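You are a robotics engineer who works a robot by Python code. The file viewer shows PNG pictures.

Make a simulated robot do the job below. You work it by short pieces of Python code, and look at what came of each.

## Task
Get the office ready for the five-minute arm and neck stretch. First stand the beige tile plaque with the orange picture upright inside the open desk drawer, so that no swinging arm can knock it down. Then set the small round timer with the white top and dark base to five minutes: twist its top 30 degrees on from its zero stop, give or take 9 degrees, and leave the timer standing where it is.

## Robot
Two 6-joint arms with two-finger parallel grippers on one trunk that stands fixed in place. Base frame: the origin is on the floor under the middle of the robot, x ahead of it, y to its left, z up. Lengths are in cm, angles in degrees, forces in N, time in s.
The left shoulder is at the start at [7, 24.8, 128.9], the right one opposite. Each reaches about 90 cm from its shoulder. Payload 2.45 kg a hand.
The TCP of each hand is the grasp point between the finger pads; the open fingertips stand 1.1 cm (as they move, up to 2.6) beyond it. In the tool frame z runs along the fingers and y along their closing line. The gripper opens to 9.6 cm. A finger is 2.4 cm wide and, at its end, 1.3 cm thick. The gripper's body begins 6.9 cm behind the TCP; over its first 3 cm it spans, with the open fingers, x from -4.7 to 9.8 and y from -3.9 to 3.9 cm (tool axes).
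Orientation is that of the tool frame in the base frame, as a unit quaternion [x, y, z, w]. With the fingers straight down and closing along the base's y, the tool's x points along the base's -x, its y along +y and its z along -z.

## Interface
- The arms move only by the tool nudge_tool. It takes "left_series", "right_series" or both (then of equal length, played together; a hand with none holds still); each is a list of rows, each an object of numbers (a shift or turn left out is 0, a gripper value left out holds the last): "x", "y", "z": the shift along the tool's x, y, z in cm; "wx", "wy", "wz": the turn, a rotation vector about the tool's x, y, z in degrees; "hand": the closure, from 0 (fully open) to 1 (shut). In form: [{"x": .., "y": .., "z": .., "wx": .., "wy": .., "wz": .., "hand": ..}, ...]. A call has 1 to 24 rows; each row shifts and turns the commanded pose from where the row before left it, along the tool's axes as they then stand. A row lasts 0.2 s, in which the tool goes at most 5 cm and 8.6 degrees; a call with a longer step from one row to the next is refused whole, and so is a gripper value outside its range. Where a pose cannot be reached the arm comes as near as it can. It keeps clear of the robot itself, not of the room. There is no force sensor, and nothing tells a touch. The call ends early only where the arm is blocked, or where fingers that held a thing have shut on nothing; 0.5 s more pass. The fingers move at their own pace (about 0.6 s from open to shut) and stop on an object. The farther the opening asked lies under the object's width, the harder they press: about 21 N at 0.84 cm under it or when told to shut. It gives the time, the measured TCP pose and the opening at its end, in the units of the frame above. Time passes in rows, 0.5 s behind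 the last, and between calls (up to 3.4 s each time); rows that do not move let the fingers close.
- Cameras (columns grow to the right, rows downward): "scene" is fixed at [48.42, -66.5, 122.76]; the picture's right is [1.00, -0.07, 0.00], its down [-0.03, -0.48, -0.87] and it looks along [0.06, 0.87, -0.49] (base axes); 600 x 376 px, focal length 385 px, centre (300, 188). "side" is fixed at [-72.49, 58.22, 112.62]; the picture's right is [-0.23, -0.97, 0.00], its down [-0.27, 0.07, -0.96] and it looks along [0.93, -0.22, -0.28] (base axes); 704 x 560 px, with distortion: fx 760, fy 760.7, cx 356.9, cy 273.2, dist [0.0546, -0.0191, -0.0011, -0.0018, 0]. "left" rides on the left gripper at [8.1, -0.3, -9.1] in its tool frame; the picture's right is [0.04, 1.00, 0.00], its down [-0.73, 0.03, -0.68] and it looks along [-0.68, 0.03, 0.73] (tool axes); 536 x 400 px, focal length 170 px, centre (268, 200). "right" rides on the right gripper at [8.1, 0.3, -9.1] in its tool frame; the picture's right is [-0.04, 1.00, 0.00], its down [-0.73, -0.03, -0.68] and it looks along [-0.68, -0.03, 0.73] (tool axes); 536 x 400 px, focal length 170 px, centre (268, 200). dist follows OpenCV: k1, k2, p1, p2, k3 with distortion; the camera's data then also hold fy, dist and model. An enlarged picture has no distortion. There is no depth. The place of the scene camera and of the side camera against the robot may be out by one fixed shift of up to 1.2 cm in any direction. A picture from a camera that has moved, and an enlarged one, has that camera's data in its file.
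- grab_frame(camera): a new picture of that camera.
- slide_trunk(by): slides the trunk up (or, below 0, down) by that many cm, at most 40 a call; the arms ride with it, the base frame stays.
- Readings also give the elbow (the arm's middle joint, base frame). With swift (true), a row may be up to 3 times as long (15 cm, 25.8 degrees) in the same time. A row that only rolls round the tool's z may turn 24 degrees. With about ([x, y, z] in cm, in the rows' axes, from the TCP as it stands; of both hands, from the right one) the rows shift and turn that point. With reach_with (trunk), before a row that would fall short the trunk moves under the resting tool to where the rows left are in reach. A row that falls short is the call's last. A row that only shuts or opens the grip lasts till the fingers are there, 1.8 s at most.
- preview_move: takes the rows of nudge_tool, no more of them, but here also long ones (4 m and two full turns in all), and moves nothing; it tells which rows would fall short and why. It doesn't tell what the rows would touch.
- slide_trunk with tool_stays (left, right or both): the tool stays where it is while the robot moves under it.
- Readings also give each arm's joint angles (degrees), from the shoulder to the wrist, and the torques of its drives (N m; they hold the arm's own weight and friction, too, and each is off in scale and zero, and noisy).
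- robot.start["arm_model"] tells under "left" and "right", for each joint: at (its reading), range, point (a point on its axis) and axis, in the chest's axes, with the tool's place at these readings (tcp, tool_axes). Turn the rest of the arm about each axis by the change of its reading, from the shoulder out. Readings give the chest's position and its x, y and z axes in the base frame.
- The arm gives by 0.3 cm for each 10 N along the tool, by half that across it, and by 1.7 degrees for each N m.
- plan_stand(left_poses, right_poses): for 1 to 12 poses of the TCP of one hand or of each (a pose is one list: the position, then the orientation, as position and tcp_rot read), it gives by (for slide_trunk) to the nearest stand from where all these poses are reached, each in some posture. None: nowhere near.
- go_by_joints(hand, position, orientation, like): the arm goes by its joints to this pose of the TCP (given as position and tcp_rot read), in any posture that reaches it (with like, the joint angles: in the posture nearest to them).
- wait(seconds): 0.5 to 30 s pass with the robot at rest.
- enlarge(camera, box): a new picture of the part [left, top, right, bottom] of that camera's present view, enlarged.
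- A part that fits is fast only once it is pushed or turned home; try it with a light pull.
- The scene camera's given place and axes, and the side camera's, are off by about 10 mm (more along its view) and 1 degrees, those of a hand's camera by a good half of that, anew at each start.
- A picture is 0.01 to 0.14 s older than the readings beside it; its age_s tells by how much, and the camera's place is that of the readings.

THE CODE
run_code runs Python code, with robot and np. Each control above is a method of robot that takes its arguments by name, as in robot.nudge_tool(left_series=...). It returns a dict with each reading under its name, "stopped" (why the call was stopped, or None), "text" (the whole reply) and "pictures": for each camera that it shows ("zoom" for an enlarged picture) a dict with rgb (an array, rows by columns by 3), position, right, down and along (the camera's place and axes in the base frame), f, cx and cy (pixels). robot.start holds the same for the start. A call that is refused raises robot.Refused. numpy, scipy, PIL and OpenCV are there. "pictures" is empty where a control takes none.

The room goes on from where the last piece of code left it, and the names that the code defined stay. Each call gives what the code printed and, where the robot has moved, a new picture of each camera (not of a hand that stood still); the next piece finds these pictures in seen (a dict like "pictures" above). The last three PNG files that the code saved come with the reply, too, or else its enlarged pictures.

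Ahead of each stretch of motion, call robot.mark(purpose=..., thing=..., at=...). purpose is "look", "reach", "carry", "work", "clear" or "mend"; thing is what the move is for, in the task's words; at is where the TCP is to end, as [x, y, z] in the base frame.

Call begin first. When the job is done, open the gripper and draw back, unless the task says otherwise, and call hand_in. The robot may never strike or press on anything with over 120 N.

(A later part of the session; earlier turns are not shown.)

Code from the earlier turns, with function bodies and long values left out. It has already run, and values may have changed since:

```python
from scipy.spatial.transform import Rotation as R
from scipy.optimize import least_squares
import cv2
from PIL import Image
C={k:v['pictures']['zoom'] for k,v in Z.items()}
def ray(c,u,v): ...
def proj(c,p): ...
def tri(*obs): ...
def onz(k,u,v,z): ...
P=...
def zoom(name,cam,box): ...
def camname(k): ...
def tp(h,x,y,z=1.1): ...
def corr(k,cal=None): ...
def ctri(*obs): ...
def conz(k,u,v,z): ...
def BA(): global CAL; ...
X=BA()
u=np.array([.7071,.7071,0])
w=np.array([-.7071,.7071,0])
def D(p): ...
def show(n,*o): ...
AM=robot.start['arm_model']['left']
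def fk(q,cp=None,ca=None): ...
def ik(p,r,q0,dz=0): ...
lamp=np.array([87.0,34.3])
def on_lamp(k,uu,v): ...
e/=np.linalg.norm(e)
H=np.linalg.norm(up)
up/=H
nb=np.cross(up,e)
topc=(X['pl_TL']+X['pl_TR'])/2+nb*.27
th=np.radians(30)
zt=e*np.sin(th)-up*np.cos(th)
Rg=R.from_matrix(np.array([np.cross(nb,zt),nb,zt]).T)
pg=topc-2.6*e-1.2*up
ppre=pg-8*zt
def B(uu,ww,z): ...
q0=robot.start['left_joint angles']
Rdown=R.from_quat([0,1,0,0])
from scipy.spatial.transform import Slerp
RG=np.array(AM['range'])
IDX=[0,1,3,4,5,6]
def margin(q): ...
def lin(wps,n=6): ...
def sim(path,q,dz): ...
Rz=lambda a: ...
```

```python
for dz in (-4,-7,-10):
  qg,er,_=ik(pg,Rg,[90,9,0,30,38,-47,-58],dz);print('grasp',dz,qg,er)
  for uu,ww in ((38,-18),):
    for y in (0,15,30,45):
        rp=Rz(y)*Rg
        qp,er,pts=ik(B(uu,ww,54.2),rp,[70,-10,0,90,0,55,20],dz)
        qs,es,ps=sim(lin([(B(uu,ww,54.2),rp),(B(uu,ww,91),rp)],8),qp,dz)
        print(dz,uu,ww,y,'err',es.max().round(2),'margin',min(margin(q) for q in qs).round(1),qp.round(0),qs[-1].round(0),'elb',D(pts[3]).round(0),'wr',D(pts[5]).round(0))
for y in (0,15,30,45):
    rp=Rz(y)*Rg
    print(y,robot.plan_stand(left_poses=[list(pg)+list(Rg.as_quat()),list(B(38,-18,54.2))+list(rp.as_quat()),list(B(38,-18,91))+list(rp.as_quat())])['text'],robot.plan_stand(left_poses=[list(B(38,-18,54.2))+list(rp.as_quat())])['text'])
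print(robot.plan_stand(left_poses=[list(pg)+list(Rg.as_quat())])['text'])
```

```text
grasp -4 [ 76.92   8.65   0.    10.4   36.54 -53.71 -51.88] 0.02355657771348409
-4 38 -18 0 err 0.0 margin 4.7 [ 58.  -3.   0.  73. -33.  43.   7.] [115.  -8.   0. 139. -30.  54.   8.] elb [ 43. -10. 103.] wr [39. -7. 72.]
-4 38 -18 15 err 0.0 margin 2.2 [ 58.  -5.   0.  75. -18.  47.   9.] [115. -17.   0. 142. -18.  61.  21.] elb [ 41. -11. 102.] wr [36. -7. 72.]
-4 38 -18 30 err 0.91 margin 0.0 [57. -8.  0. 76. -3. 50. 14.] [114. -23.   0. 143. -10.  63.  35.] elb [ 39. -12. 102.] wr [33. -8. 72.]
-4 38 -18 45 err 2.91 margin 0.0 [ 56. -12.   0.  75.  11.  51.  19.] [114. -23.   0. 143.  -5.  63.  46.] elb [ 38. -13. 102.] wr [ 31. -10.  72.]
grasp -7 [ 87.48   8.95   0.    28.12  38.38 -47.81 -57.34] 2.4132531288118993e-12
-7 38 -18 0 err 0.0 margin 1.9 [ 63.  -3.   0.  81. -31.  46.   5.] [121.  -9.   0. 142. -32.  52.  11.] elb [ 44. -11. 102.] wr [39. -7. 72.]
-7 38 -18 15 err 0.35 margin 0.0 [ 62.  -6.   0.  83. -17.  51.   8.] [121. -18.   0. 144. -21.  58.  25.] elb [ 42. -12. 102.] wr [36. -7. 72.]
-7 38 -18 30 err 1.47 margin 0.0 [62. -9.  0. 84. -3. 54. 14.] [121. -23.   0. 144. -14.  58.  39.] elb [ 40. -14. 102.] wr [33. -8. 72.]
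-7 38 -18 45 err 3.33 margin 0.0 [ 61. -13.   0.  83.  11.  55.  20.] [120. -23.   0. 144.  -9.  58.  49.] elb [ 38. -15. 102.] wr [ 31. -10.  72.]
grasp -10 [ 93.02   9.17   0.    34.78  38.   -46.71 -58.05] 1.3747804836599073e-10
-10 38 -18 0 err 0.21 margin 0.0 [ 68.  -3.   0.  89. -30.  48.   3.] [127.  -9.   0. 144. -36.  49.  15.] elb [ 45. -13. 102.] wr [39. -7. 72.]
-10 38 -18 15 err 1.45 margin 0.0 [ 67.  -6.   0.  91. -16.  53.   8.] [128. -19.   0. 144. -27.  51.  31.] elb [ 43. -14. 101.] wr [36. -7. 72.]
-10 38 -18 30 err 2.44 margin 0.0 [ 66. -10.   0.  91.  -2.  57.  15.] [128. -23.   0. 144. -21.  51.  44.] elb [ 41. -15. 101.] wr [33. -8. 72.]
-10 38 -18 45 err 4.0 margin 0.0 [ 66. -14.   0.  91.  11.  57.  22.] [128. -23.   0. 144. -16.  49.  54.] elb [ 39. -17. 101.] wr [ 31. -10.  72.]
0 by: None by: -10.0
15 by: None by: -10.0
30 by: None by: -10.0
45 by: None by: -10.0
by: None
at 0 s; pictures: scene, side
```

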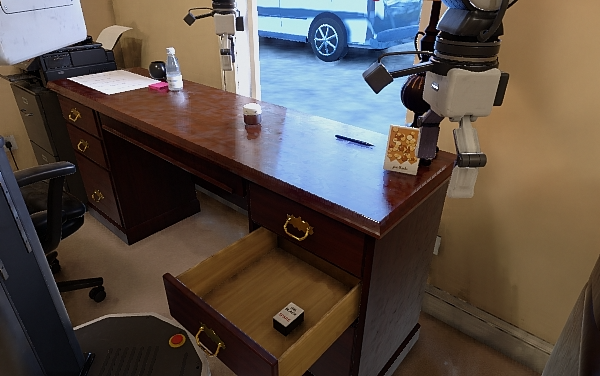

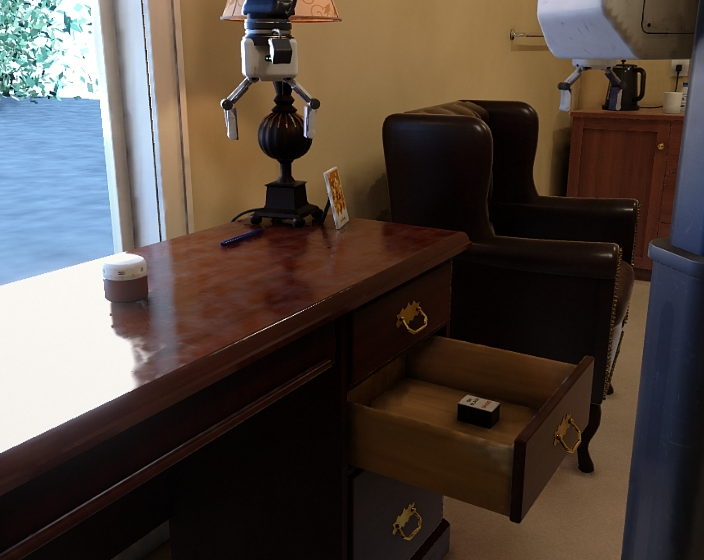

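```python
def row(p0,r0,p1,r1,hand=None):
    d=r0.inv().apply(np.array(p1)-p0);wv=np.degrees((r0.inv()*r1).as_rotvec())
    o=dict(zip(('x','y','z','wx','wy','wz'),map(float,np.r_[d,wv])))
    if hand is not None:o['hand']=float(hand)
    return o
p0=np.array(robot.start['left_position']);r0=R.from_quat(robot.start['left_tcp_rot'])
def Rth(t):
    t=np.radians(t);zt=e*np.sin(t)-up*np.cos(t);return R.from_matrix(np.array([np.cross(nb,zt),nb,zt]).T)
print(robot.preview_move(left_series=[row(p0,r0,ppre,Rg),row(ppre,Rg,pg,Rg)])['text'])
for t in (30,35,40,45):
    print(t,robot.plan_stand(left_poses=[list(pg)+list(Rth(t).as_quat())])['text'], ik(pg,Rth(t),[90,9,0,30,38,-47,-58],-7)[0])
```

```text
left hand would fall short: row 1, 2 (row 1: joint 6 at its end (1 is at the shoulder); short by 27.4 cm and 26.0 degrees; the last pose is in reach with the trunk moved by -5.0 cm; with reach_with the robot looks for a place from which the rows are in reach)
30 by: None [ 87.48   8.95   0.    28.12  38.38 -47.81 -57.34]
35 by: -20.0 [ 90.47   9.75   0.    37.05  48.35 -41.43 -68.13]
40 by: -20.0 [ 91.97  10.47   0.    42.97  59.89 -37.74 -79.99]
45 by: -20.0 [ 92.62  11.11   0.    47.29  72.35 -36.24 -92.49]
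at 0 s; pictures: scene, side
```

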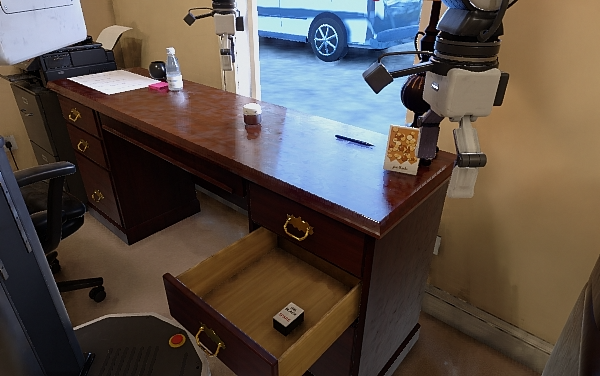

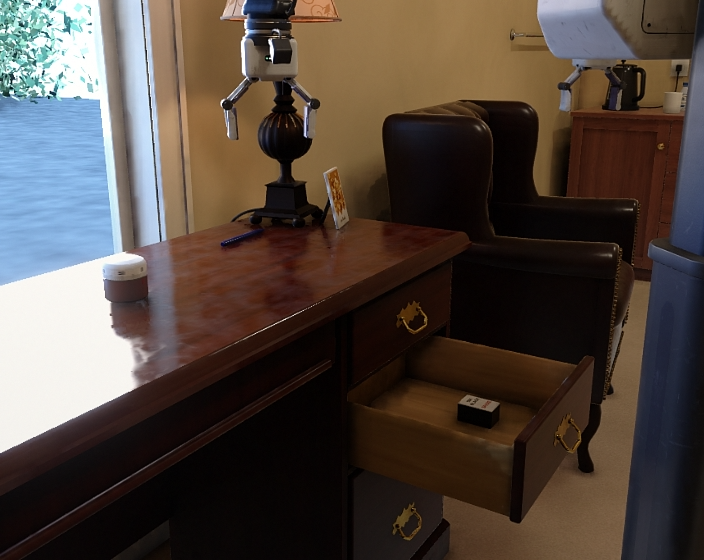

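```python
Rg=Rth(31);ppre=pg-6*e+4.5*up;DZ=-8
def handpts(wd):
    h=wd/2;L=[]
    for s in (1,-1):
        for x in (1.2,-1.2):
            L+=[[x,s*h,2.2],[x,s*(h+1.3),2.2],[x*1.3,s*(h+2.4),-3.6]]
        for x in (3,-3):
            for z in (-6.9,-12.5):L.append([x,s*3.9,z])
        L+=[[-4.7,s*2.5,-7.5],[-4.7,s*2.5,-12],[8.85,s*1.6,-8.15],[10.7,s*1.6,-10]]
    return np.array(L)
def dlamp(p):
    rr=np.linalg.norm(p[...,:2]-lamp,axis=-1);z=p[...,2]
    ball=np.hypot(rr,z-94.4)-5.8;shade=np.hypot(np.maximum(rr-12.3,0),np.maximum(117-z,0))
    base=np.hypot(np.maximum(rr-5.5,0),np.maximum(z-85,0))
    return np.minimum(np.minimum(ball,shade),np.minimum(rr-2.6,base))
def dbox(p,lo,hi):
    q=np.stack([p@u,p@w,p[...,2]],-1);return np.linalg.norm(np.maximum(np.maximum(np.array(lo)-q,q-np.array(hi)),0),axis=-1)
def ddesk(p): return np.minimum(dbox(p,[48.3,-50,73],[95,120,76.15]),dbox(p,[49.5,-46,56],[95,-5,74]))
def ddrawer(p): return np.min([dbox(p,[21,-45,40],[23.4,-6.5,56.2]),dbox(p,[21,-9.2,40],[60,-7.5,54.6]),dbox(p,[21,-44,40],[60,-42,54.6]),dbox(p,[34.5,-35,43],[41.3,-30.6,47.2])],axis=0)
plq=np.array([X['pl_BL'],X['pl_BR'],X['pl_TL'],X['pl_TR'],[81.37,28.13,76.18],np.array([81.37,28.13,76.18])+2.8*e])
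plq_t=Rg.inv().apply(plq-pg)
cp=np.array(robot.start['chest position'])+[0,0,DZ]
def jcheck(qa,qb,wd,hold=False,n=10):
    for t in np.linspace(0,1,n+1):
        p,r,pts=fk(np.array(qa)*(1-t)+np.array(qb)*t,cp);hp=p+r.apply(handpts(wd));s=''
        if hold: pp=p+r.apply(plq_t);s='| plq lamp %.1f desk %.1f drawer %.1f tilt %.0f'%(dlamp(pp).min(),ddesk(pp).min(),ddrawer(pp).min(),np.degrees(np.arccos(np.clip((r*Rg.inv()).apply([0,0,1])[2],-1,1))))
        print(round(t,1),p,D(p)[:2],'hand lamp %.1f desk %.1f drawer %.1f wrist lamp %.1f desk %.1f'%(dlamp(hp).min(),ddesk(hp).min(),ddrawer(hp).min(),dlamp(pts[5]),ddesk(pts[5])),s)
qpre=ik(ppre,Rg,[90,9,0,30,38,-47,-58],DZ)[0];qg=ik(pg,Rg,qpre,DZ)[0];print(qpre,qg)
jcheck(q0,qpre,9.6);jcheck(qpre,qg,3.5,n=2)
plift=pg-7*e+np.array([0,0,6]);ql=ik(plift,Rg,qpre,DZ)[0]
for y,uu,ww,z in ((20,36,-17,80),(30,36,-17,76),):
    rp=Rz(y)*Rg;qa,er,_=ik(B(uu,ww,z),rp,[100,-10,0,120,0,55,20],DZ);qp=ik(B(uu,ww,54.2),rp,qa,DZ)[0]
    print(y,ql,qa,er,qp);jcheck(ql,qa,.6,True);jcheck(qp,qp,3.5,True,1)
```

```text
[105.61  14.65   0.    59.48  43.99 -38.1  -73.1 ] [ 90.19   9.2    0.    32.69  40.17 -45.82 -59.78]
0.0 [35.58 43.34 92.78] [55.81  5.49] hand lamp 37.0 desk 14.4 drawer 36.8 wrist lamp 40.1 desk 37.3 
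0.1 [40.74 46.87 92.28] [61.94  4.34] hand lamp 33.9 desk 13.5 drawer 35.9 wrist lamp 38.0 desk 36.6 
0.2 [45.97 49.94 92.37] [67.81  2.81] hand lamp 31.1 desk 13.3 drawer 35.6 wrist lamp 35.9 desk 36.1 
0.3 [51.25 52.1  92.93] [73.07  0.6 ] hand lamp 28.1 desk 13.8 drawer 36.8 wrist lamp 33.6 desk 35.9 
0.4 [56.47 52.99 93.73] [77.4  -2.46] hand lamp 24.7 desk 14.7 drawer 38.8 wrist lamp 31.1 desk 35.8 
0.5 [61.46 52.4  94.47] [80.51 -6.4 ] hand lamp 20.1 desk 15.5 drawer 40.8 wrist lamp 28.2 desk 35.6 
0.6 [65.97 50.28 94.88] [ 82.2  -11.09] hand lamp 15.4 desk 16.2 drawer 42.4 wrist lamp 24.9 desk 35.4 
0.7 [69.74 46.75 94.77] [ 82.37 -16.25] hand lamp 11.0 desk 16.0 drawer 43.3 wrist lamp 21.4 desk 35.1 
0.8 [72.5  42.05 94.04] [ 81.   -21.53] hand lamp 7.9 desk 14.9 drawer 42.9 wrist lamp 17.7 desk 34.4 
0.9 [74.08 36.51 92.72] [ 78.2  -26.56] hand lamp 5.5 desk 13.2 drawer 40.6 wrist lamp 14.4 desk 33.4 
1.0 [74.36 30.5  90.94] [ 74.14 -31.01] hand lamp 4.2 desk 11.0 drawer 37.2 wrist lamp 12.2 desk 32.1 
0.0 [74.36 30.5  90.94] [ 74.14 -31.01] hand lamp 5.0 desk 11.7 drawer 37.5 wrist lamp 12.2 desk 32.1 
0.5 [77.27 29.1  88.72] [ 75.21 -34.06] hand lamp 2.2 desk 9.5 drawer 35.1 wrist lamp 12.2 desk 29.9 
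1.0 [79.17 26.77 86.55] [ 74.91 -37.05] hand lamp 0.9 desk 7.3 drawer 32.5 wrist lamp 12.2 desk 27.7 
20 [109.79  15.05   0.    65.9   44.62 -35.86 -74.94] [ 99.96 -20.26   0.   136.37  -7.98  70.34  21.06] 1.0738519889713736e-09 [62.14 -8.22  0.   88.19 -9.7  57.27  8.89]
0.0 [73.01 30.1  92.55] [ 72.91 -30.34] hand lamp 6.9 desk 13.6 drawer 39.0 wrist lamp 12.0 desk 33.7 | plq lamp 4.7 desk 6.0 drawer 30.6 tilt 0
0.1 [69.87 29.03 87.6 ] [ 69.93 -28.88] hand lamp 8.9 desk 8.7 drawer 34.2 wrist lamp 15.6 desk 30.2 | plq lamp 8.4 desk 0.2 drawer 25.1 tilt 9
0.2 [66.47 28.18 83.68] [ 66.93 -27.08] hand lamp 12.4 desk 5.0 drawer 30.8 wrist lamp 19.9 desk 27.1 | plq lamp 10.7 desk 0.0 drawer 21.8 tilt 15
0.3 [63.05 27.37 80.76] [ 63.93 -25.23] hand lamp 16.6 desk 2.1 drawer 28.4 wrist lamp 24.5 desk 24.4 | plq lamp 13.8 desk 0.0 drawer 20.4 tilt 20
0.4 [59.68 26.37 78.71] [ 60.85 -23.55] hand lamp 20.3 desk 0.0 drawer 25.4 wrist lamp 29.2 desk 22.2 | plq lamp 17.1 desk 0.0 drawer 17.6 tilt 23
0.5 [56.37 25.05 77.41] [ 57.58 -22.15] hand lamp 24.0 desk 0.0 drawer 23.6 wrist lamp 33.7 desk 20.5 | plq lamp 20.6 desk 0.0 drawer 15.7 tilt 25
0.6 [53.04 23.32 76.75] [ 53.99 -21.01] hand lamp 27.6 desk 0.0 drawer 22.5 wrist lamp 38.3 desk 19.5 | plq lamp 24.3 desk 0.0 drawer 14.6 tilt 24
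0.7 [49.55 21.18 76.66] [ 50.01 -20.06] hand lamp 31.6 desk 0.0 drawer 22.0 wrist lamp 42.5 desk 19.7 | plq lamp 28.4 desk 0.0 drawer 14.2 tilt 21
0.8 [45.81 18.71 77.14] [ 45.62 -19.16] hand lamp 35.9 desk 0.1 drawer 22.0 wrist lamp 46.4 desk 21.2 | plq lamp 32.8 desk 0.0 drawer 14.4 tilt 16
0.9 [41.77 16.07 78.24] [ 40.9  -18.17] hand lamp 40.6 desk 5.0 drawer 22.6 wrist lamp 49.9 desk 23.5 | plq lamp 37.6 desk 3.2 drawer 15.4 tilt 9
1.0 [37.48 13.43 80.  ] [ 36. -17.] hand lamp 45.7 desk 10.2 drawer 23.7 wrist lamp 53.0 desk 26.2 | plq lamp 42.5 desk 8.7 drawer 16.5 tilt 0
0.0 [37.48 13.43 54.2 ] [ 36. -17.] hand lamp 45.0 desk 9.7 drawer 2.0 wrist lamp 56.0 desk 15.6 | plq lamp 42.5 desk 9.4 drawer 6.4 tilt 0
1.0 [37.48 13.43 54.2 ] [ 36. -17.] hand lamp 45.0 desk 9.7 drawer 2.0 wrist lamp 56.0 desk 15.6 | plq lamp 42.5 desk 9.4 drawer 6.4 tilt 0
30 [109.79  15.05   0.    65.9   44.62 -35.86 -74.94] [ 93.33 -23.     0.   130.61   1.34  70.72  27.62] 0.05686408992709572 [ 61.64 -10.77   0.    88.35  -0.72  59.08  13.68]
0.0 [73.01 30.1  92.55] [ 72.91 -30.34] hand lamp 6.9 desk 13.6 drawer 39.0 wrist lamp 12.0 desk 33.7 | plq lamp 4.7 desk 6.0 drawer 30.6 tilt 0
0.1 [70.02 28.81 87.19] [ 69.88 -29.14] hand lamp 8.8 desk 8.3 drawer 33.7 wrist lamp 15.8 desk 29.8 | plq lamp 8.2 desk 0.0 drawer 24.7 tilt 8
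0.2 [66.67 27.77 82.82] [ 66.78 -27.5 ] hand lamp 12.5 desk 4.1 drawer 29.8 wrist lamp 20.4 desk 26.2 | plq lamp 10.6 desk 0.0 drawer 20.8 tilt 15
0.3 [63.18 26.83 79.42] [ 63.64 -25.7 ] hand lamp 16.6 desk 0.8 drawer 27.1 wrist lamp 25.0 desk 23.1 | plq lamp 13.7 desk 0.0 drawer 19.1 tilt 20
0.4 [59.68 25.78 76.91] [ 60.43 -23.97] hand lamp 20.3 desk 0.0 drawer 24.0 wrist lamp 29.1 desk 20.4 | plq lamp 17.0 desk 0.0 drawer 16.6 tilt 22
0.5 [56.22 24.5  75.18] [ 57.08 -22.43] hand lamp 24.4 desk 0.0 drawer 21.7 wrist lamp 33.8 desk 18.3 | plq lamp 20.5 desk 0.0 drawer 14.3 tilt 23
0.6 [52.76 22.87 74.13] [ 53.48 -21.14] hand lamp 28.2 desk 0.0 drawer 20.2 wrist lamp 38.7 desk 17.0 | plq lamp 24.3 desk 0.0 drawer 12.8 tilt 22
0.7 [49.23 20.88 73.7 ] [ 49.57 -20.04] hand lamp 32.1 desk 0.0 drawer 19.3 wrist lamp 43.6 desk 17.3 | plq lamp 28.3 desk 0.0 drawer 12.1 tilt 19
0.8 [45.52 18.57 73.85] [ 45.32 -19.06] hand lamp 36.3 desk 0.5 drawer 18.9 wrist lamp 48.3 desk 18.9 | plq lamp 32.6 desk 0.0 drawer 12.0 tilt 15
0.9 [41.61 16.06 74.6 ] [ 40.77 -18.07] hand lamp 40.9 desk 4.9 drawer 19.1 wrist lamp 52.4 desk 21.4 | plq lamp 37.2 desk 2.8 drawer 12.3 tilt 8
1.0 [37.48 13.47 75.99] [ 36.03 -16.98] hand lamp 45.7 desk 9.8 drawer 19.9 wrist lamp 55.7 desk 24.3 | plq lamp 41.9 desk 7.4 drawer 13.1 tilt 0
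0.0 [37.48 13.43 54.2 ] [ 36. -17.] hand lamp 45.3 desk 10.4 drawer 1.6 wrist lamp 57.2 desk 17.4 | plq lamp 41.9 desk 8.5 drawer 6.7 tilt 0
1.0 [37.48 13.43 54.2 ] [ 36. -17.] hand lamp 45.3 desk 10.4 drawer 1.6 wrist lamp 57.2 desk 17.4 | plq lamp 41.9 desk 8.5 drawer 6.7 tilt 0
at 0 s; pictures: none, as the robot has not moved
```

```python
res=[]
for t in (32,36,40):
    Rg=Rth(t);pg=topc-2.9*e-1.3*up
    hp=pg+Rg.apply(handpts(3.5));dl=dlamp(hp);qg=ik(pg,Rg,qpre,DZ)[0]
    print(t,'lamp',dl.min().round(1),handpts(3.5)[dl.argmin()],qg)
    plq_t=Rg.inv().apply(plq-pg);zp=pg[2]-76.17+43.75
    for uu in (34,38,41):
        for ww in (-13,-15):
            for y in (-17,0,10,20):
                rp=Rz(y)*Rg;p=B(uu,ww,zp)
                qp,er,pts=ik(p,rp,[64,0,0,82,145,-45,-165],DZ)
                qs,es,ps=sim(lin([(p,rp),(B(uu,ww,91),rp)],4),qp,DZ)
                hp=p+rp.apply(handpts(3.5));pp=p+rp.apply(plq_t)
                m=min(margin(q) for q in qs)
                if m>.5: print(t,uu,ww,y,'margin',round(m,1),qp.round(0),qs[-1].round(0),'hand-drawer',ddrawer(hp).min().round(1),'plq-drawer',ddrawer(pp).min().round(1),'plq umax',(pp@u).max().round(1),'hand umax',(hp@u).max().round(1),'wrist',D(pts[5]).round(1))
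```

```text
32 lamp 1.2 [-4.7  2.5 -7.5] [ 91.42   9.54   0.    36.15  42.68 -43.77 -62.95]
36 lamp 1.5 [-4.7  2.5 -7.5] [ 93.03  10.17   0.    41.62  51.05 -39.79 -71.68]
40 lamp 1.9 [-4.7  2.5 -7.5] [ 93.98  10.76   0.    45.85  60.41 -37.24 -81.22]
at 0 s; pictures: none, as the robot has not moved
```

```python
Rg=Rth(36);pg=topc-2.9*e-1.3*up;plq_t=Rg.inv().apply(plq-pg);zp=pg[2]-76.17+43.75
def dense(wd):
    L=[handpts(wd)]
    for s in (1,0,-1):
        L.append(np.linspace([7.3,s*1.6,-10],[8.85,s*1.6,-8.15],4));L.append(np.linspace([10.7,s*1.6,-10],[8.85,s*1.6,-8.15],4))
    return np.vstack(L)
for uu in (36,39):
    for ww in (-14,-18,-21):
        for y in (-17,0,15,30,45):
            rp=Rz(y)*Rg;p=B(uu,ww,zp)
            qp,er,pts=ik(p,rp,[64,-5,0,82,-15,50,10],DZ)
            qs,es,ps=sim(lin([(p,rp),(B(uu+2,ww,89),rp)],4),qp,DZ)
            hp=p+rp.apply(dense(3.5));pp=p+rp.apply(plq_t)
            m=min(margin(q) for q in qs)
            print(uu,ww,y,'margin',round(m,1),qp.round(0),qs[-1].round(0),'hand-dr',ddrawer(hp).min().round(1),'plq-dr',ddrawer(pp).min().round(1),'plq umax',(pp@u).max().round(1),'hand umax',(hp@u).max().round(1),'wrist',D(pts[5]).round(1))
```

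```text
36 -14 -17 margin 1.7 [ 61.   3.   0.  84. -47.  52.  -4.] [116.  13.   0. 142. -44.  47. -17.] hand-dr 1.5 plq-dr 3.5 plq umax 38.3 hand umax 42.4 wrist [39.7 -1.9 70.3]
36 -14 0 margin 0.0 [ 60.  -0.   0.  87. -30.  60.  -1.] [114.   7.   0. 144. -33.  58.  -8.] hand-dr 0.5 plq-dr 3.6 plq umax 39.4 hand umax 40.7 wrist [36.  -1.3 70.3]
36 -14 15 margin 0.0 [ 59.  -4.   0.  89. -16.  66.   5.] [112.  -3.   0. 144. -22.  66.   7.] hand-dr 0.5 plq-dr 3.7 plq umax 40.2 hand umax 39.8 wrist [32.8 -1.7 70.3]
36 -14 30 margin 0.0 [58. -8.  0. 89. -2. 69. 12.] [112. -22.   0. 144.  -4.  68.  32.] hand-dr 0.5 plq-dr 3.9 plq umax 41.2 hand umax 39.5 wrist [29.7 -3.  70.3]
36 -14 45 margin 0.0 [ 57. -13.   0.  88.  13.  69.  20.] [111. -23.   0. 144.   2.  68.  42.] hand-dr 0.0 plq-dr 3.6 plq umax 42.3 hand umax 39.3 wrist [27.1 -5.  70.3]
36 -18 -17 margin 5.8 [ 63.  -1.   0.  81. -45.  48.  -1.] [118.   2.   0. 138. -45.  49.  -4.] hand-dr 1.5 plq-dr 5.4 plq umax 38.3 hand umax 42.4 wrist [39.7 -5.9 70.3]
36 -18 0 margin 1.1 [ 61.  -4.   0.  84. -28.  56.   1.] [116.  -6.   0. 143. -29.  62.   4.] hand-dr 1.3 plq-dr 4.9 plq umax 39.4 hand umax 40.7 wrist [36.  -5.3 70.3]
36 -18 15 margin 0.0 [ 60.  -8.   0.  86. -13.  61.   6.] [115. -17.   0. 144. -16.  68.  20.] hand-dr 0.8 plq-dr 5.0 plq umax 40.2 hand umax 39.8 wrist [32.8 -5.7 70.3]
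36 -18 30 margin 0.0 [ 59. -12.   0.  86.   2.  64.  13.] [115. -23.   0. 144.  -7.  69.  34.] hand-dr 0.4 plq-dr 5.7 plq umax 41.2 hand umax 39.5 wrist [29.7 -7.  70.3]
36 -18 45 margin 0.0 [ 59. -16.   0.  85.  17.  64.  19.] [114. -23.   0. 144.  -2.  68.  44.] hand-dr 0.0 plq-dr 6.8 plq umax 42.3 hand umax 39.3 wrist [27.1 -9.  70.3]
36 -21 -17 margin 9.4 [ 63.  -4.   0.  78. -45.  45.   3.] [118.  -5.   0. 135. -46.  50.   5.] hand-dr 0.4 plq-dr 2.6 plq umax 38.3 hand umax 42.4 wrist [39.7 -8.9 70.3]
36 -21 0 margin 4.8 [ 62.  -7.   0.  81. -26.  52.   3.] [118. -14.   0. 139. -29.  60.  13.] hand-dr 0.4 plq-dr 1.9 plq umax 39.4 hand umax 40.7 wrist [36.  -8.3 70.3]
36 -21 15 margin 0.0 [ 61. -10.   0.  83. -11.  57.   7.] [117. -23.   0. 141. -16.  66.  27.] hand-dr 0.6 plq-dr 2.0 plq umax 40.2 hand umax 39.8 wrist [32.8 -8.7 70.3]
36 -21 30 margin 0.0 [ 60. -14.   0.  83.   4.  59.  12.] [116. -23.   0. 142. -10.  67.  36.] hand-dr 0.9 plq-dr 2.7 plq umax 41.2 hand umax 39.5 wrist [ 29.7 -10.   70.3]
36 -21 45 margin 0.0 [ 60. -18.   0.  81.  19.  60.  18.] [116. -23.   0. 142.  -6.  66.  46.] hand-dr 0.0 plq-dr 3.8 plq umax 42.3 hand umax 39.3 wrist [ 27.1 -12.   70.3]
39 -14 -17 margin 5.6 [ 62.   5.   0.  81. -52.  50.  -1.] [118.  20.   0. 138. -48.  39. -17.] hand-dr 1.5 plq-dr 3.5 plq umax 41.3 hand umax 45.4 wrist [42.7 -1.9 70.3]
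39 -14 0 margin 0.3 [ 61.   3.   0.  85. -34.  57.   1.] [116.  13.   0. 144. -32.  55. -13.] hand-dr 0.5 plq-dr 3.6 plq umax 42.4 hand umax 43.7 wrist [39.  -1.3 70.3]
39 -14 15 margin 0.0 [ 60.  -1.   0.  87. -19.  63.   6.] [114.   5.   0. 144. -23.  63.   1.] hand-dr 0.5 plq-dr 3.7 plq umax 43.2 hand umax 42.8 wrist [35.8 -1.7 70.3]
39 -14 30 margin 0.0 [59. -5.  0. 88. -5. 66. 13.] [113. -10.   0. 144.  -8.  67.  21.] hand-dr 0.5 plq-dr 3.9 plq umax 44.2 hand umax 42.5 wrist [32.7 -3.  70.3]
39 -14 45 margin 0.0 [ 59. -10.   0.  88.  10.  67.  20.] [114. -23.   0. 144.   5.  65.  41.] hand-dr 0.5 plq-dr 3.6 plq umax 45.3 hand umax 42.3 wrist [30.1 -5.  70.3]
39 -18 -17 margin 9.6 [ 63.   2.   0.  78. -51.  46.   3.] [119.   9.   0. 134. -50.  42.  -4.] hand-dr 1.5 plq-dr 5.3 plq umax 41.3 hand umax 45.4 wrist [42.7 -5.9 70.3]
39 -18 0 margin 4.4 [ 62.  -1.   0.  82. -32.  53.   4.] [117.   2.   0. 140. -32.  55.   0.] hand-dr 1.3 plq-dr 4.9 plq umax 42.4 hand umax 43.7 wrist [39.  -5.3 70.3]
39 -18 15 margin 1.3 [ 61.  -5.   0.  84. -16.  58.   7.] [116.  -8.   0. 143. -19.  64.  13.] hand-dr 0.8 plq-dr 5.0 plq umax 43.2 hand umax 42.8 wrist [35.8 -5.7 70.3]
39 -18 30 margin 0.1 [61. -9.  0. 85. -1. 61. 13.] [116. -21.   0. 144.  -5.  67.  32.] hand-dr 0.4 plq-dr 5.8 plq umax 44.2 hand umax 42.5 wrist [32.7 -7.  70.3]
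39 -18 45 margin 0.0 [ 60. -13.   0.  84.  14.  61.  19.] [116. -23.   0. 144.   1.  66.  43.] hand-dr 0.9 plq-dr 7.4 plq umax 45.3 hand umax 42.3 wrist [30.1 -9.  70.3]
39 -21 -17 margin 13.0 [ 64.  -1.   0.  75. -51.  44.   7.] [119.   2.   0. 131. -51.  44.   5.] hand-dr 0.4 plq-dr 2.3 plq umax 41.3 hand umax 45.4 wrist [42.7 -8.9 70.3]
39 -21 0 margin 7.9 [ 63.  -4.   0.  79. -30.  50.   6.] [118.  -5.   0. 136. -32.  54.   9.] hand-dr 0.4 plq-dr 1.9 plq umax 42.4 hand umax 43.7 wrist [39.  -8.3 70.3]
39 -21 15 margin 5.1 [ 62.  -7.   0.  81. -14.  54.   8.] [118. -15.   0. 139. -18.  61.  21.] hand-dr 0.6 plq-dr 2.0 plq umax 43.2 hand umax 42.8 wrist [35.8 -8.7 70.3]
39 -21 30 margin 0.0 [ 62. -11.   0.  81.   1.  57.  13.] [118. -23.   0. 140.  -8.  62.  35.] hand-dr 0.9 plq-dr 3.0 plq umax 44.2 hand umax 42.5 wrist [ 32.7 -10.   70.3]
39 -21 45 margin 0.0 [ 61. -15.   0.  80.  16.  57.  18.] [118. -23.   0. 139.  -3.  61.  45.] hand-dr 2.3 plq-dr 4.8 plq umax 45.3 hand umax 42.3 wrist [ 30.1 -12.   70.3]
at 0 s; pictures: none, as the robot has not moved
```

```python
DZ=-7;cp=np.array(robot.start['chest position'])+[0,0,DZ]
Rg=Rth(35);pg=topc-2.9*e-1.3*up;ppre=pg-6*e+4.5*up
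qpre=ik(ppre,Rg,[100,12,0,60,50,-38,-75],DZ)[0];print(qpre)
jcheck(q0,qpre,9.6)
robot.mark(purpose='reach',thing='beige tile plaque',at=[float(v) for v in pg])
S=robot.slide_trunk(by=DZ);print(S['text'])
S=robot.go_by_joints(hand='left',position=[float(v) for v in ppre],orientation=[float(v) for v in Rg.as_quat()],like=[float(v) for v in qpre]);print(S['text'])
print(ppre,Rg.as_quat())
```

```text
[105.15  15.64   0.    62.66  53.94 -35.34 -83.59]
0.0 [35.58 43.34 93.78] [55.81  5.49] hand lamp 36.6 desk 15.4 drawer 37.8 wrist lamp 40.0 desk 38.3 
0.1 [40.29 46.55 93.16] [61.4   4.43] hand lamp 33.8 desk 14.4 drawer 36.8 wrist lamp 38.0 desk 37.5 
0.2 [45.12 49.38 93.02] [66.82  3.01] hand lamp 31.2 desk 14.1 drawer 36.2 wrist lamp 35.9 desk 37.0 
0.3 [50.07 51.44 93.28] [71.78  0.97] hand lamp 28.4 desk 14.2 drawer 36.9 wrist lamp 33.8 desk 36.6 
0.4 [55.05 52.39 93.77] [75.97 -1.88] hand lamp 25.4 desk 14.7 drawer 38.3 wrist lamp 31.4 desk 36.3 
0.5 [59.92 52.   94.25] [79.14 -5.6 ] hand lamp 21.3 desk 15.3 drawer 40.0 wrist lamp 28.6 desk 35.9 
0.6 [64.45 50.17 94.5 ] [ 81.05 -10.1 ] hand lamp 16.7 desk 15.7 drawer 41.3 wrist lamp 25.6 desk 35.5 
0.7 [68.38 46.91 94.34] [ 81.52 -15.18] hand lamp 12.3 desk 15.6 drawer 42.3 wrist lamp 22.3 desk 34.9 
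0.8 [71.45 42.39 93.66] [ 80.49 -20.55] hand lamp 8.9 desk 14.6 drawer 42.3 wrist lamp 18.9 desk 34.0 
0.9 [73.4  36.85 92.47] [ 77.96 -25.85] hand lamp 6.3 desk 13.0 drawer 40.5 wrist lamp 15.9 desk 32.8 
1.0 [74.08 30.62 90.84] [ 74.04 -30.73] hand lamp 4.4 desk 10.9 drawer 37.2 wrist lamp 13.8 desk 31.2 
time_s: 1.5
left_position: [36.04, 43.63, 93.69]
left_tcp_rot: [0.0, 1.0, -0.002, 0.0]
left_width: 9.58
left_joint angles: [152.3, 69.9, 0.0, 130.4, 85.2, 56.4, -133.2]
left_joint torques: [6.36, -19.35, -0.28, -0.12, 0.11, -0.02, 0.03]
left_elbow: [15.81, 60.19, 132.1]
right_position: [67.86, -24.75, 94.01]
right_tcp_rot: [-0.001, 1.0, -0.001, -0.001]
right_width: 9.59
right_joint angles: [113.5, 0.1, 0.0, 66.7, -0.1, -46.7, 0.0]
right_joint torques: [24.74, -0.37, -1.28, -7.39, -0.22, -0.09, 0.16]
right_elbow: [42.59, -25.04, 134.18]
trunk travel left (down, up): [-70.4, 13.6]
chest position: [0.47, 0.1, 121.89]
chest axes: [[1.0, 0.0, -0.0035], [0.0, 1.0, -0.0013], [0.0035, 0.0013, 1.0]]
time_s: 4.6
left_position: [74.19, 30.66, 90.86]
left_tcp_rot: [0.199, 0.927, -0.174, 0.265]
left_width: 9.58
left_joint angles: [106.5, 15.9, 0.0, 65.2, 55.5, -34.2, -85.8]
left_joint torques: [17.72, -0.95, -0.32, -5.74, 0.48, -0.12, -0.03]
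left_elbow: [42.32, 35.0, 129.51]
right_position: [67.89, -24.78, 94.2]
right_tcp_rot: [-0.001, 1.0, -0.001, -0.001]
right_width: 9.59
right_joint angles: [113.7, 0.0, 0.0, 67.1, -0.1, -46.4, 0.1]
right_joint torques: [24.72, -0.25, -0.78, -6.49, -0.21, -0.12, 0.13]
right_elbow: [42.61, -24.55, 134.16]
trunk travel left (down, up): [-70.4, 13.6]
chest position: [0.61, 0.13, 121.78]
chest axes: [[1.0, -0.0001, -0.0051], [0.0, 1.0, -0.0006], [0.0051, 0.0006, 1.0]]
[74.08 30.62 90.84] [ 0.2   0.93 -0.18  0.26]
at 5 s; pictures: scene, right, left, side
```

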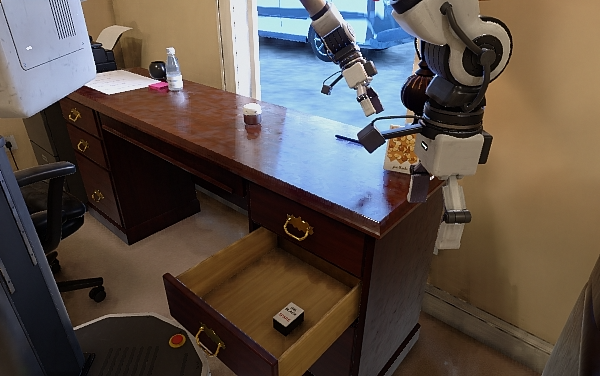

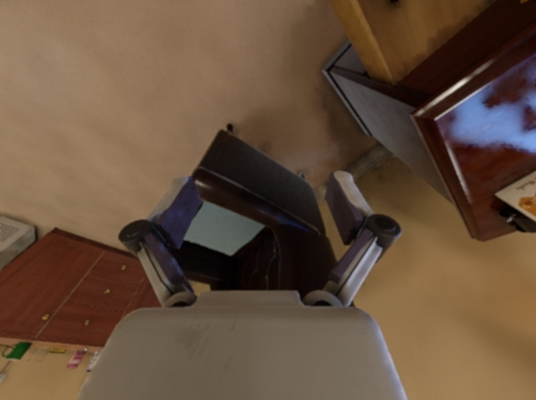

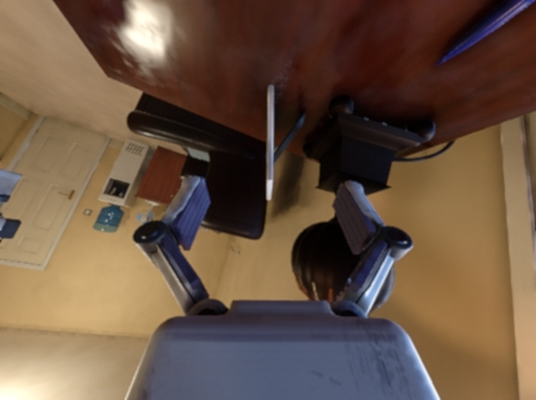

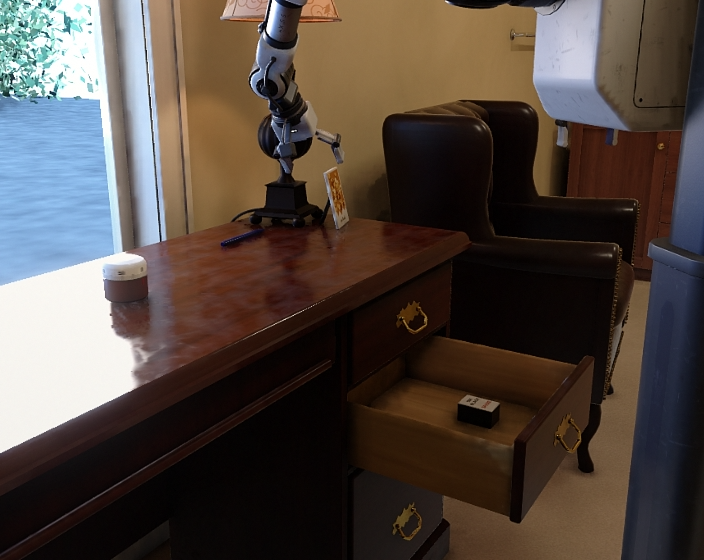

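```python
def overlay(name,pts,fn=None):
    c=corr(name);im=np.ascontiguousarray(C[name]['rgb']).copy()
    for p in pts:
        x,y=proj(c,p);cv2.circle(im,(int(round(x)),int(round(y))),2,(0,255,0),-1)
    Image.fromarray(im).save(fn or name+'.png')
zoom('l_a','left',[180,70,380,220])
overlay('l_a',list(plq)+list(plq[:4]+.55*nb))
zoom('l_b','left',[235,160,305,212])
overlay('l_b',list(plq)+list(plq[:4]+.55*nb))
zoom('l_c','left',[260,190,430,320])
c=corr('l_c');bc=np.r_[lamp,94.4];d=bc-c['position'];L=np.linalg.norm(d);d/=L
a=np.cross(d,[0,0,1]);a/=np.linalg.norm(a);b=np.cross(d,a);rr=5.7
overlay('l_c',[bc-d*rr*rr/L+rr*np.sqrt(1-(rr/L)**2)*(a*np.cos(t)+b*np.sin(t)) for t in np.linspace(0,6.28,24)])
```

```text
at 5 s; pictures: l_a.png, l_b.png, l_c.png
```

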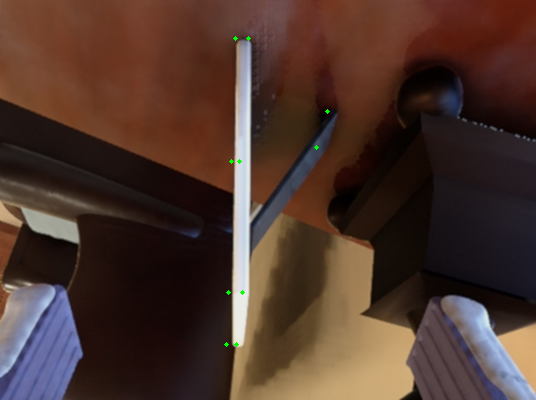

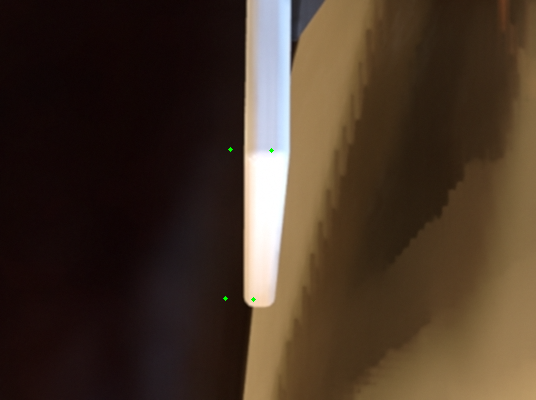

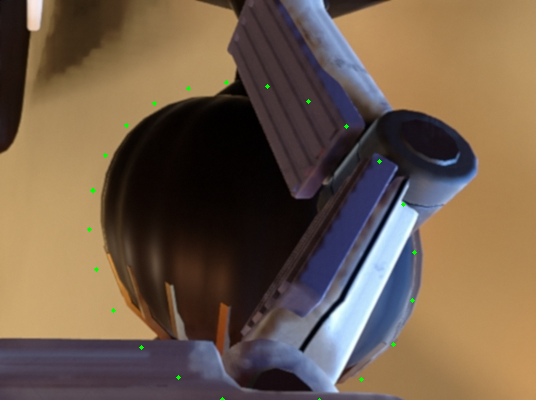

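```python
def pose(S): return np.array(S['left_position']),R.from_quat(S['left_tcp_rot'])
p,r=pose(S)
for x in (1.15,-1.15):
    for y in (-4.79,4.79): print(x,y,proj(corr('l_a'),p+r.apply([x,y,1.1])),proj(C['l_a'],p+r.apply([x,y,1.1])))
P['pl_BL'].append(('l_a',236,40));P['pl_TL'].append(('l_a',233.5,294));P['pl_TR'].append(('l_a',233,346))
P['strut']=[('si_pl',266,451),('l_p',198,113),('l_a',331,111)]
P['ballnear']=[('si_pl',148,436),('l_p',261,119),('l_a',430,98)]
X=BA()
for x in (1.15,-1.15):
    for y in (-4.79,4.79): print(x,y,proj(corr('l_a'),p+r.apply([x,y,1.1])))
for n,k,uv in (('pl_BL','l_a',(243.5,40)),('pl_TL','l_b',(267.5,152)),('pl_TR','l_b',(259,305))):
    o,d=ray(corr(k),*uv);q=o+d*((X[n]-o)@d);print(n,q,'tool',r.inv().apply(q-p),'off',(q-pg)@nb)
```

```text
1.15 -4.79 [ 63.74 285.83] [ 59.57 273.87]
1.15 4.79 [417.38 296.49] [413.95 285.49]
-1.15 -4.79 [ 80.57 348.95] [ 76.86 337.98]
-1.15 4.79 [394.62 357.51] [391.08 347.21]
{'scene': array([-0.79,  1.12,  1.46,  0.34,  0.19, -0.45]), 'side': array([ 0.94,  1.27, -0.43,  0.07,  0.04, -0.04]), 'left': array([-0.19, -0.16, -0.04,  0.53,  0.04,  0.13]), 'right': array([ 0.01, -0.08,  0.08,  0.14, -0.  , -0.  ])} 13.6865508217485
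known [ 1.91 -0.81 -2.04 -0.77 -0.82  1.08  2.38 -0.21 -0.7  -0.66  0.55  0.67
  0.29 -0.83 -0.46  0.09  1.42  0.9  -3.74  0.32]
pl_BL [76.65 25.33 76.22] [0.01, 0.13, 0.03, 0.05, 0.09]
pl_BR [84.31 21.28 76.32] [0.01, 0.0, 0.01]
pl_TL [77.85 27.65 87.81] [0.07, 0.03, 0.03, 0.02]
pl_TR [85.44 23.7  87.9 ] [0.09, 0.03, 0.08]
red_top [38.57 62.88 79.36] [0.01, 0.01, 0.01]
red_bot [38.6  62.88 78.44] [0.01, 0.02, 0.03]
zero [38.59 62.89 80.7 ] [0.02, 0.01, 0.02]
pen_tip [78.2  40.28 76.6 ] [0.02, 0.05, 0.05]
ink2 [54.09  4.52 47.08] [0.05, 0.03, 0.04]
ink_a [51.09  7.64 46.99] [0.06, 0.13, 0.15]
ink_c [46.32  2.76 46.96] [0.05, 0.07, 0.09]
ink_d [49.31 -0.25 47.  ] [0.07, 0.09, 0.12]
dr_front_R_top [ 47.14 -16.42  55.94] [0.07, 0.15, 0.18]
dr_front_L_top [20.43 10.6  55.87] [0.02, 0.02]
strut [81.42 28.3  76.25] [0.0, 0.03, 0.03]
ballnear [80.42 32.99 77.27] [0.09, 0.04, 0.13]
1.15 -4.79 [ 67.  284.7]
1.15 4.79 [419.65 295.37]
-1.15 -4.79 [ 83.3 347.8]
-1.15 4.79 [396.51 356.2 ]
pl_BL [76.75 25.53 76.17] tool [ 4.82 -0.04 15.02] off 0.08185870532880672
pl_TL [77.96 27.92 87.7 ] tool [-1.93  0.07  5.29] off 0.170143120740415
pl_TR [85.62 24.06 87.83] tool [-9.04  0.26 10.08] off 0.38821575972918243
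at 5 s; pictures: none, as the robot has not moved
```

```python
e=(X['pl_BR']-X['pl_BL'])+(X['pl_TR']-X['pl_TL']);e[2]=0;e/=np.linalg.norm(e)
up=(X['pl_TL']+X['pl_TR']-X['pl_BL']-X['pl_BR'])/2;up-=e*(up@e);H=np.linalg.norm(up);up/=H;nb=np.cross(up,e)
topc=(X['pl_TL']+X['pl_TR'])/2+nb*.22
Rg=Rth(35);pg=topc-2.9*e-1.3*up;print(pg,np.degrees((r.inv()*Rg).as_rotvec()),r.inv().apply(pg-p))
plq=np.array([X['pl_BL'],X['pl_BR'],X['pl_TL'],X['pl_TR'],X['strut'],X['strut']+2.8*e])
def rows_of(p,r,path):
    out=[]
    for it in path:
        out.append(row(p,r,it[0],it[1],it[2] if len(it)>2 else None));p,r=np.array(it[0]),it[1]
    return out
def brief(S):
    for k in ('stopped','time_s','left_position','left_tcp_rot','left_width','left_joint angles','left_joint torques','chest position'): print(k,S[k])
sl=Slerp([0,1],R.concatenate([r,Rg]))
ts=[.06,.2,.42,.66,.86,.97,1];hs=[.3,.55,.7,.72,.76,.82,.86]
path=[(p+(pg-p)*t,sl(t),h) for t,h in zip(ts,hs)]
rows=rows_of(p,r,path)+[{'hand':.86},{'hand':1.0}]
pv=robot.preview_move(left_series=rows)['text'];print(pv)
if 'short' not in pv:
    robot.mark(purpose='reach',thing='beige tile plaque',at=[float(v) for v in pg])
    S=robot.nudge_tool(left_series=rows);brief(S)
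```

```text
[79.04 26.96 86.54] [-0.06 -0.05 -0.6 ] [-2.38 -0.01  7.09]
every row is in reach
stopped None
time_s 7.6
left_position [78.84, 26.92, 86.56]
left_tcp_rot [0.197, 0.928, -0.176, 0.262]
left_width 0.57
left_joint angles [93.4, 10.1, 0.0, 43.2, 50.7, -39.1, -71.6]
left_joint torques [19.03, 0.81, -0.45, -7.47, 0.5, -0.08, -0.01]
chest position [0.65, 0.11, 121.78]
at 8 s; pictures: scene, left, side
```

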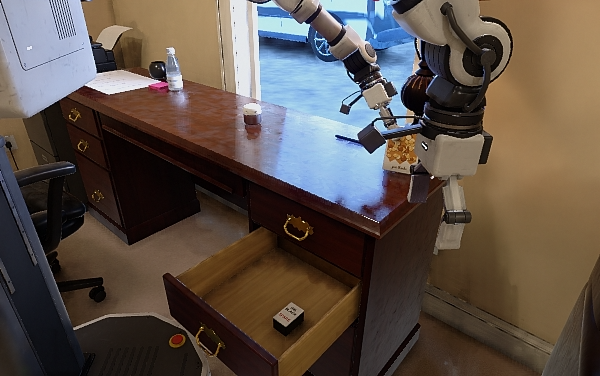

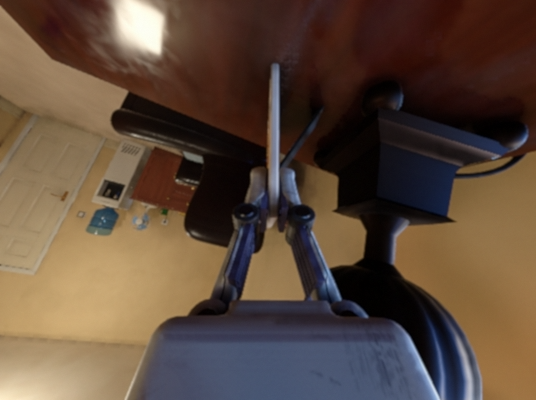

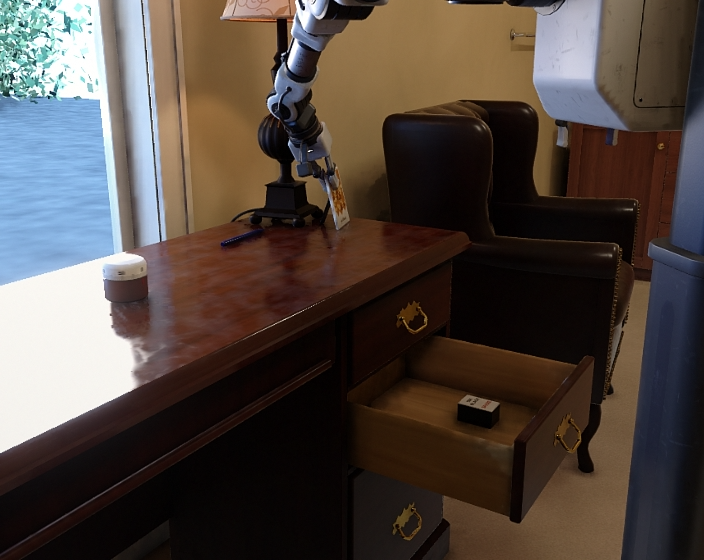

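```python
from scipy.interpolate import CubicSpline, BSpline
zoom('l_held0','left',[190,50,370,240]);zoom('si_held0','side',[275,145,395,245])
pG,rG=pose(S);qG=np.array(S['left_joint angles']);plq_t=rG.inv().apply(plq-pG)
bh=np.cross([0,0,1],e)
YAW=42;rP=Rz(YAW)*rG
pA=B(38.5,-20.3,66)
ctrl=np.array([pG,pG+[0,0,3.5]-.8*bh,pG+[0,0,6]-4*e-3.5*bh,B(60,-29,93.5),B(48,-24,93),B(40,-22,91.5),B(37.5,-21,85),B(37.5,-20.5,75),pA])
k=3;kn=np.r_[[0]*k,np.linspace(0,1,len(ctrl)-k+1),[1]*k];bs=BSpline(kn,ctrl,k)
tt=np.linspace(0,1,600);PP=bs(tt);ss=np.r_[0,np.cumsum(np.linalg.norm(np.diff(PP,axis=0),axis=1))]
N=24;vel=np.ones(N);vel[:4]=[.2,.45,.7,.9];vel[-4:]=[.9,.7,.45,.2]
sN=np.r_[0,np.cumsum(vel)]/vel.sum()*ss[-1];PN=np.array([np.interp(sN,ss,PP[:,i]) for i in range(3)]).T
qa=ik(pG,rG,qG,DZ)[0];qb,er,_=ik(pA,rP,[75,-15,0,100,10,60,20],DZ);print(ss[-1],qa,qb,er)
frac=sN/ss[-1]
def unpack(x):
    Q=np.zeros((N+1,7));Q[0]=qa;Q[-1]=qb;Q[1:-1][:,IDX]=x.reshape(N-1,6);return Q
wt=np.full(N+1,.05);wt[:5]=[3,3,2,.8,.3];wt[-3:]=[.3,.6,1]
def cost(x):
    Q=unpack(x);F=[fk(Q[i],cp) for i in range(N+1)];rs=[]
    for i in range(1,N):
        dv=np.degrees((F[i][1]*rG.inv()).apply([0,0,1.]))
        rs+=list((F[i][0]-PN[i])*5)+list(dv[:2]*wt[i])+[max(0,4-margin(Q[i]))*2]
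        if i<4: rs.append(np.degrees((F[i][1]*rG.inv()).as_rotvec())[2]*wt[i])
    Qe=np.vstack([Q[0],Q,Q[-1]]);rs+=list(np.diff(Qe,2,axis=0)[:,4:].ravel()*.6)+list(np.diff(Q,axis=0)[:,[4,6]].ravel()*.15)
    return np.array(rs)
Q0=[]
for i in range(1,N):
    f=np.clip(frac[i]/.65,0,1);q=qa*(1-f)+qb*f
    def g(x):
        qq=q.copy();qq[[0,1,3]]=x;return fk(qq,cp)[0]-PN[i]
    q[[0,1,3]]=least_squares(g,[105,5,90]).x;Q0.append(q[IDX])
sol=least_squares(cost,np.array(Q0).ravel(),max_nfev=12);Q=unpack(sol.x)
path=[];pr=rG
for i in range(1,N+1):
    p,r,pts=fk(Q[i],cp);path.append((p,r));hp=p+r.apply(handpts(.6));pp=p+r.apply(plq_t)
    print(i,D(p).round(1),Q[i].round(0),'rot %.1f tilt %.0f | hand lamp %.1f desk %.1f | plq lamp %.1f desk %.1f drawer %.1f'%(np.degrees((pr.inv()*r).magnitude()),np.degrees(np.arccos(min(1,(r*rG.inv()).apply([0,0,1])[2]))),dlamp(hp).min(),ddesk(hp).min(),dlamp(pp).min(),ddesk(pp).min(),ddrawer(pp).min()),pts[5].round(0));pr=r
rows=rows_of(pG,rG,path)
print(robot.preview_move(left_series=rows)['text'])
```

```text
65.86726304488718 [ 91.28   9.95   0.    38.87  48.85 -40.86 -68.77] [ 77.96 -20.3    0.   106.09  14.3   64.31  26.07] 3.646955854668221e-09
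1 [ 74.6 -36.7  87.2] [ 93.  10.   0.  41.  49. -40. -69.] rot 0.1 tilt 0 | hand lamp 1.5 desk 8.2 | plq lamp 2.6 desk 0.7 drawer 25.9 [ 70.  36. 104.]
2 [ 74.2 -36.7  88.5] [ 96.  10.   0.  45.  49. -39. -70.] rot 0.3 tilt 0 | hand lamp 1.9 desk 9.6 | plq lamp 3.0 desk 2.1 drawer 26.9 [ 70.  35. 105.]
3 [ 72.9 -36.1  90.3] [101.  10.   0.  53.  48. -37. -69.] rot 2.0 tilt 2 | hand lamp 3.5 desk 11.4 | plq lamp 4.0 desk 3.6 drawer 28.2 [ 69.  35. 107.]
4 [ 70.8 -34.7  91.7] [107.   9.   0.  63.  45. -33. -66.] rot 4.1 tilt 6 | hand lamp 6.2 desk 12.7 | plq lamp 6.0 desk 4.5 drawer 28.2 [ 67.  33. 109.]
5 [ 68.1 -33.1  92.4] [112.   7.   0.  73.  40. -26. -61.] rot 5.2 tilt 11 | hand lamp 9.5 desk 13.6 | plq lamp 8.7 desk 4.8 drawer 27.8 [ 65.  31. 111.]
6 [ 65.3 -31.6  92.9] [117.   4.   0.  83.  34. -19. -55.] rot 6.2 tilt 16 | hand lamp 13.0 desk 14.2 | plq lamp 11.4 desk 4.8 drawer 27.7 [ 62.  28. 112.]
7 [ 62.4 -30.2  93.2] [121.  -1.   0.  92.  27. -10. -48.] rot 7.2 tilt 22 | hand lamp 15.1 desk 14.5 | plq lamp 13.8 desk 4.9 drawer 28.0 [ 59.  24. 113.]
8 [ 59.5 -28.9  93.3] [123.  -6.   0. 101.  20.  -0. -40.] rot 7.8 tilt 28 | hand lamp 18.4 desk 14.4 | plq lamp 16.1 desk 5.2 drawer 28.6 [ 55.  21. 112.]
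9 [ 56.5 -27.6  93.3] [125. -11.   0. 110.  12.  10. -33.] rot 7.3 tilt 32 | hand lamp 22.0 desk 14.3 | plq lamp 18.2 desk 5.6 drawer 29.3 [ 50.  19. 112.]
10 [ 53.6 -26.4  93.2] [127. -15.   0. 118.   5.  21. -25.] rot 5.9 tilt 34 | hand lamp 25.5 desk 14.1 | plq lamp 20.6 desk 5.9 drawer 29.8 [ 46.  18. 111.]
11 [ 50.6 -25.2  93. ] [127. -18.   0. 125.  -3.  31. -18.] rot 4.9 tilt 33 | hand lamp 28.7 desk 14.0 | plq lamp 23.5 desk 6.1 drawer 30.0 [ 42.  18. 110.]
12 [ 47.6 -24.1  92.7] [126. -18.   0. 130.  -9.  41. -12.] rot 5.6 tilt 29 | hand lamp 31.6 desk 13.8 | plq lamp 26.8 desk 6.0 drawer 30.0 [ 39.  19. 110.]
13 [ 44.5 -23.2  92.2] [124. -19.   0. 135. -14.  49.  -6.] rot 6.4 tilt 24 | hand lamp 34.3 desk 14.0 | plq lamp 30.4 desk 5.7 drawer 29.7 [ 36.  19. 109.]
14 [ 41.6 -22.3  91.1] [121. -19.   0. 138. -17.  57.  -1.] rot 6.4 tilt 18 | hand lamp 37.2 desk 13.5 | plq lamp 34.0 desk 6.0 drawer 28.6 [ 34.  19. 108.]
15 [ 39.4 -21.7  88.9] [116. -19.   0. 138. -18.  62.   4.] rot 6.7 tilt 12 | hand lamp 39.7 desk 12.6 | plq lamp 37.0 desk 4.8 drawer 26.5 [ 33.  19. 105.]
16 [ 38.3 -21.3  86. ] [110. -18.   0. 136. -17.  66.   8.] rot 7.0 tilt 7 | hand lamp 41.7 desk 11.2 | plq lamp 38.8 desk 5.0 drawer 23.4 [ 32.  19. 102.]
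17 [ 37.8 -21.   82.8] [104. -18.   0. 133. -15.  68.  12.] rot 6.3 tilt 4 | hand lamp 42.6 desk 9.9 | plq lamp 39.7 desk 5.8 drawer 20.3 [31. 19. 99.]
18 [ 37.7 -20.8  79.6] [ 98. -18.   0. 129. -11.  69.  15.] rot 5.7 tilt 2 | hand lamp 42.8 desk 8.6 | plq lamp 39.9 desk 7.0 drawer 17.6 [30. 19. 96.]
19 [ 37.7 -20.6  76.4] [ 93. -18.   0. 125.  -7.  69.  17.] rot 5.6 tilt 1 | hand lamp 42.8 desk 8.2 | plq lamp 39.5 desk 6.4 drawer 15.3 [30. 18. 93.]
20 [ 37.8 -20.5  73.2] [ 88. -18.   0. 120.  -2.  69.  20.] rot 5.7 tilt 1 | hand lamp 42.7 desk 8.0 | plq lamp 38.9 desk 5.4 drawer 13.6 [30. 17. 90.]
21 [ 38.1 -20.4  70.3] [ 84. -19.   0. 115.   3.  68.  22.] rot 5.6 tilt 1 | hand lamp 42.5 desk 7.5 | plq lamp 38.4 desk 4.9 drawer 11.9 [29. 16. 87.]
22 [ 38.3 -20.3  68.1] [ 81. -19.   0. 111.   7.  66.  24.] rot 5.1 tilt 1 | hand lamp 42.4 desk 7.6 | plq lamp 37.9 desk 5.3 drawer 10.8 [29. 15. 85.]
23 [ 38.5 -20.3  66.6] [ 79. -19.   0. 108.  11.  65.  25.] rot 4.3 tilt 0 | hand lamp 42.2 desk 7.7 | plq lamp 37.6 desk 4.7 drawer 10.1 [29. 14. 83.]
24 [ 38.5 -20.3  66. ] [ 78. -20.   0. 106.  14.  64.  26.] rot 2.7 tilt 0 | hand lamp 42.3 desk 7.9 | plq lamp 37.5 desk 4.6 drawer 9.9 [29. 14. 83.]
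left hand would fall short: row 12, 13 (row 12: the arm would meet the robot's body; short by 1.3 cm and 2.0 degrees; another posture of the arm reaches the last pose; with reach_with the robot looks for a place from which the rows are in reach)
at 8 s; pictures: scene, side, 045_zoom.png, 046_zoom.png
```

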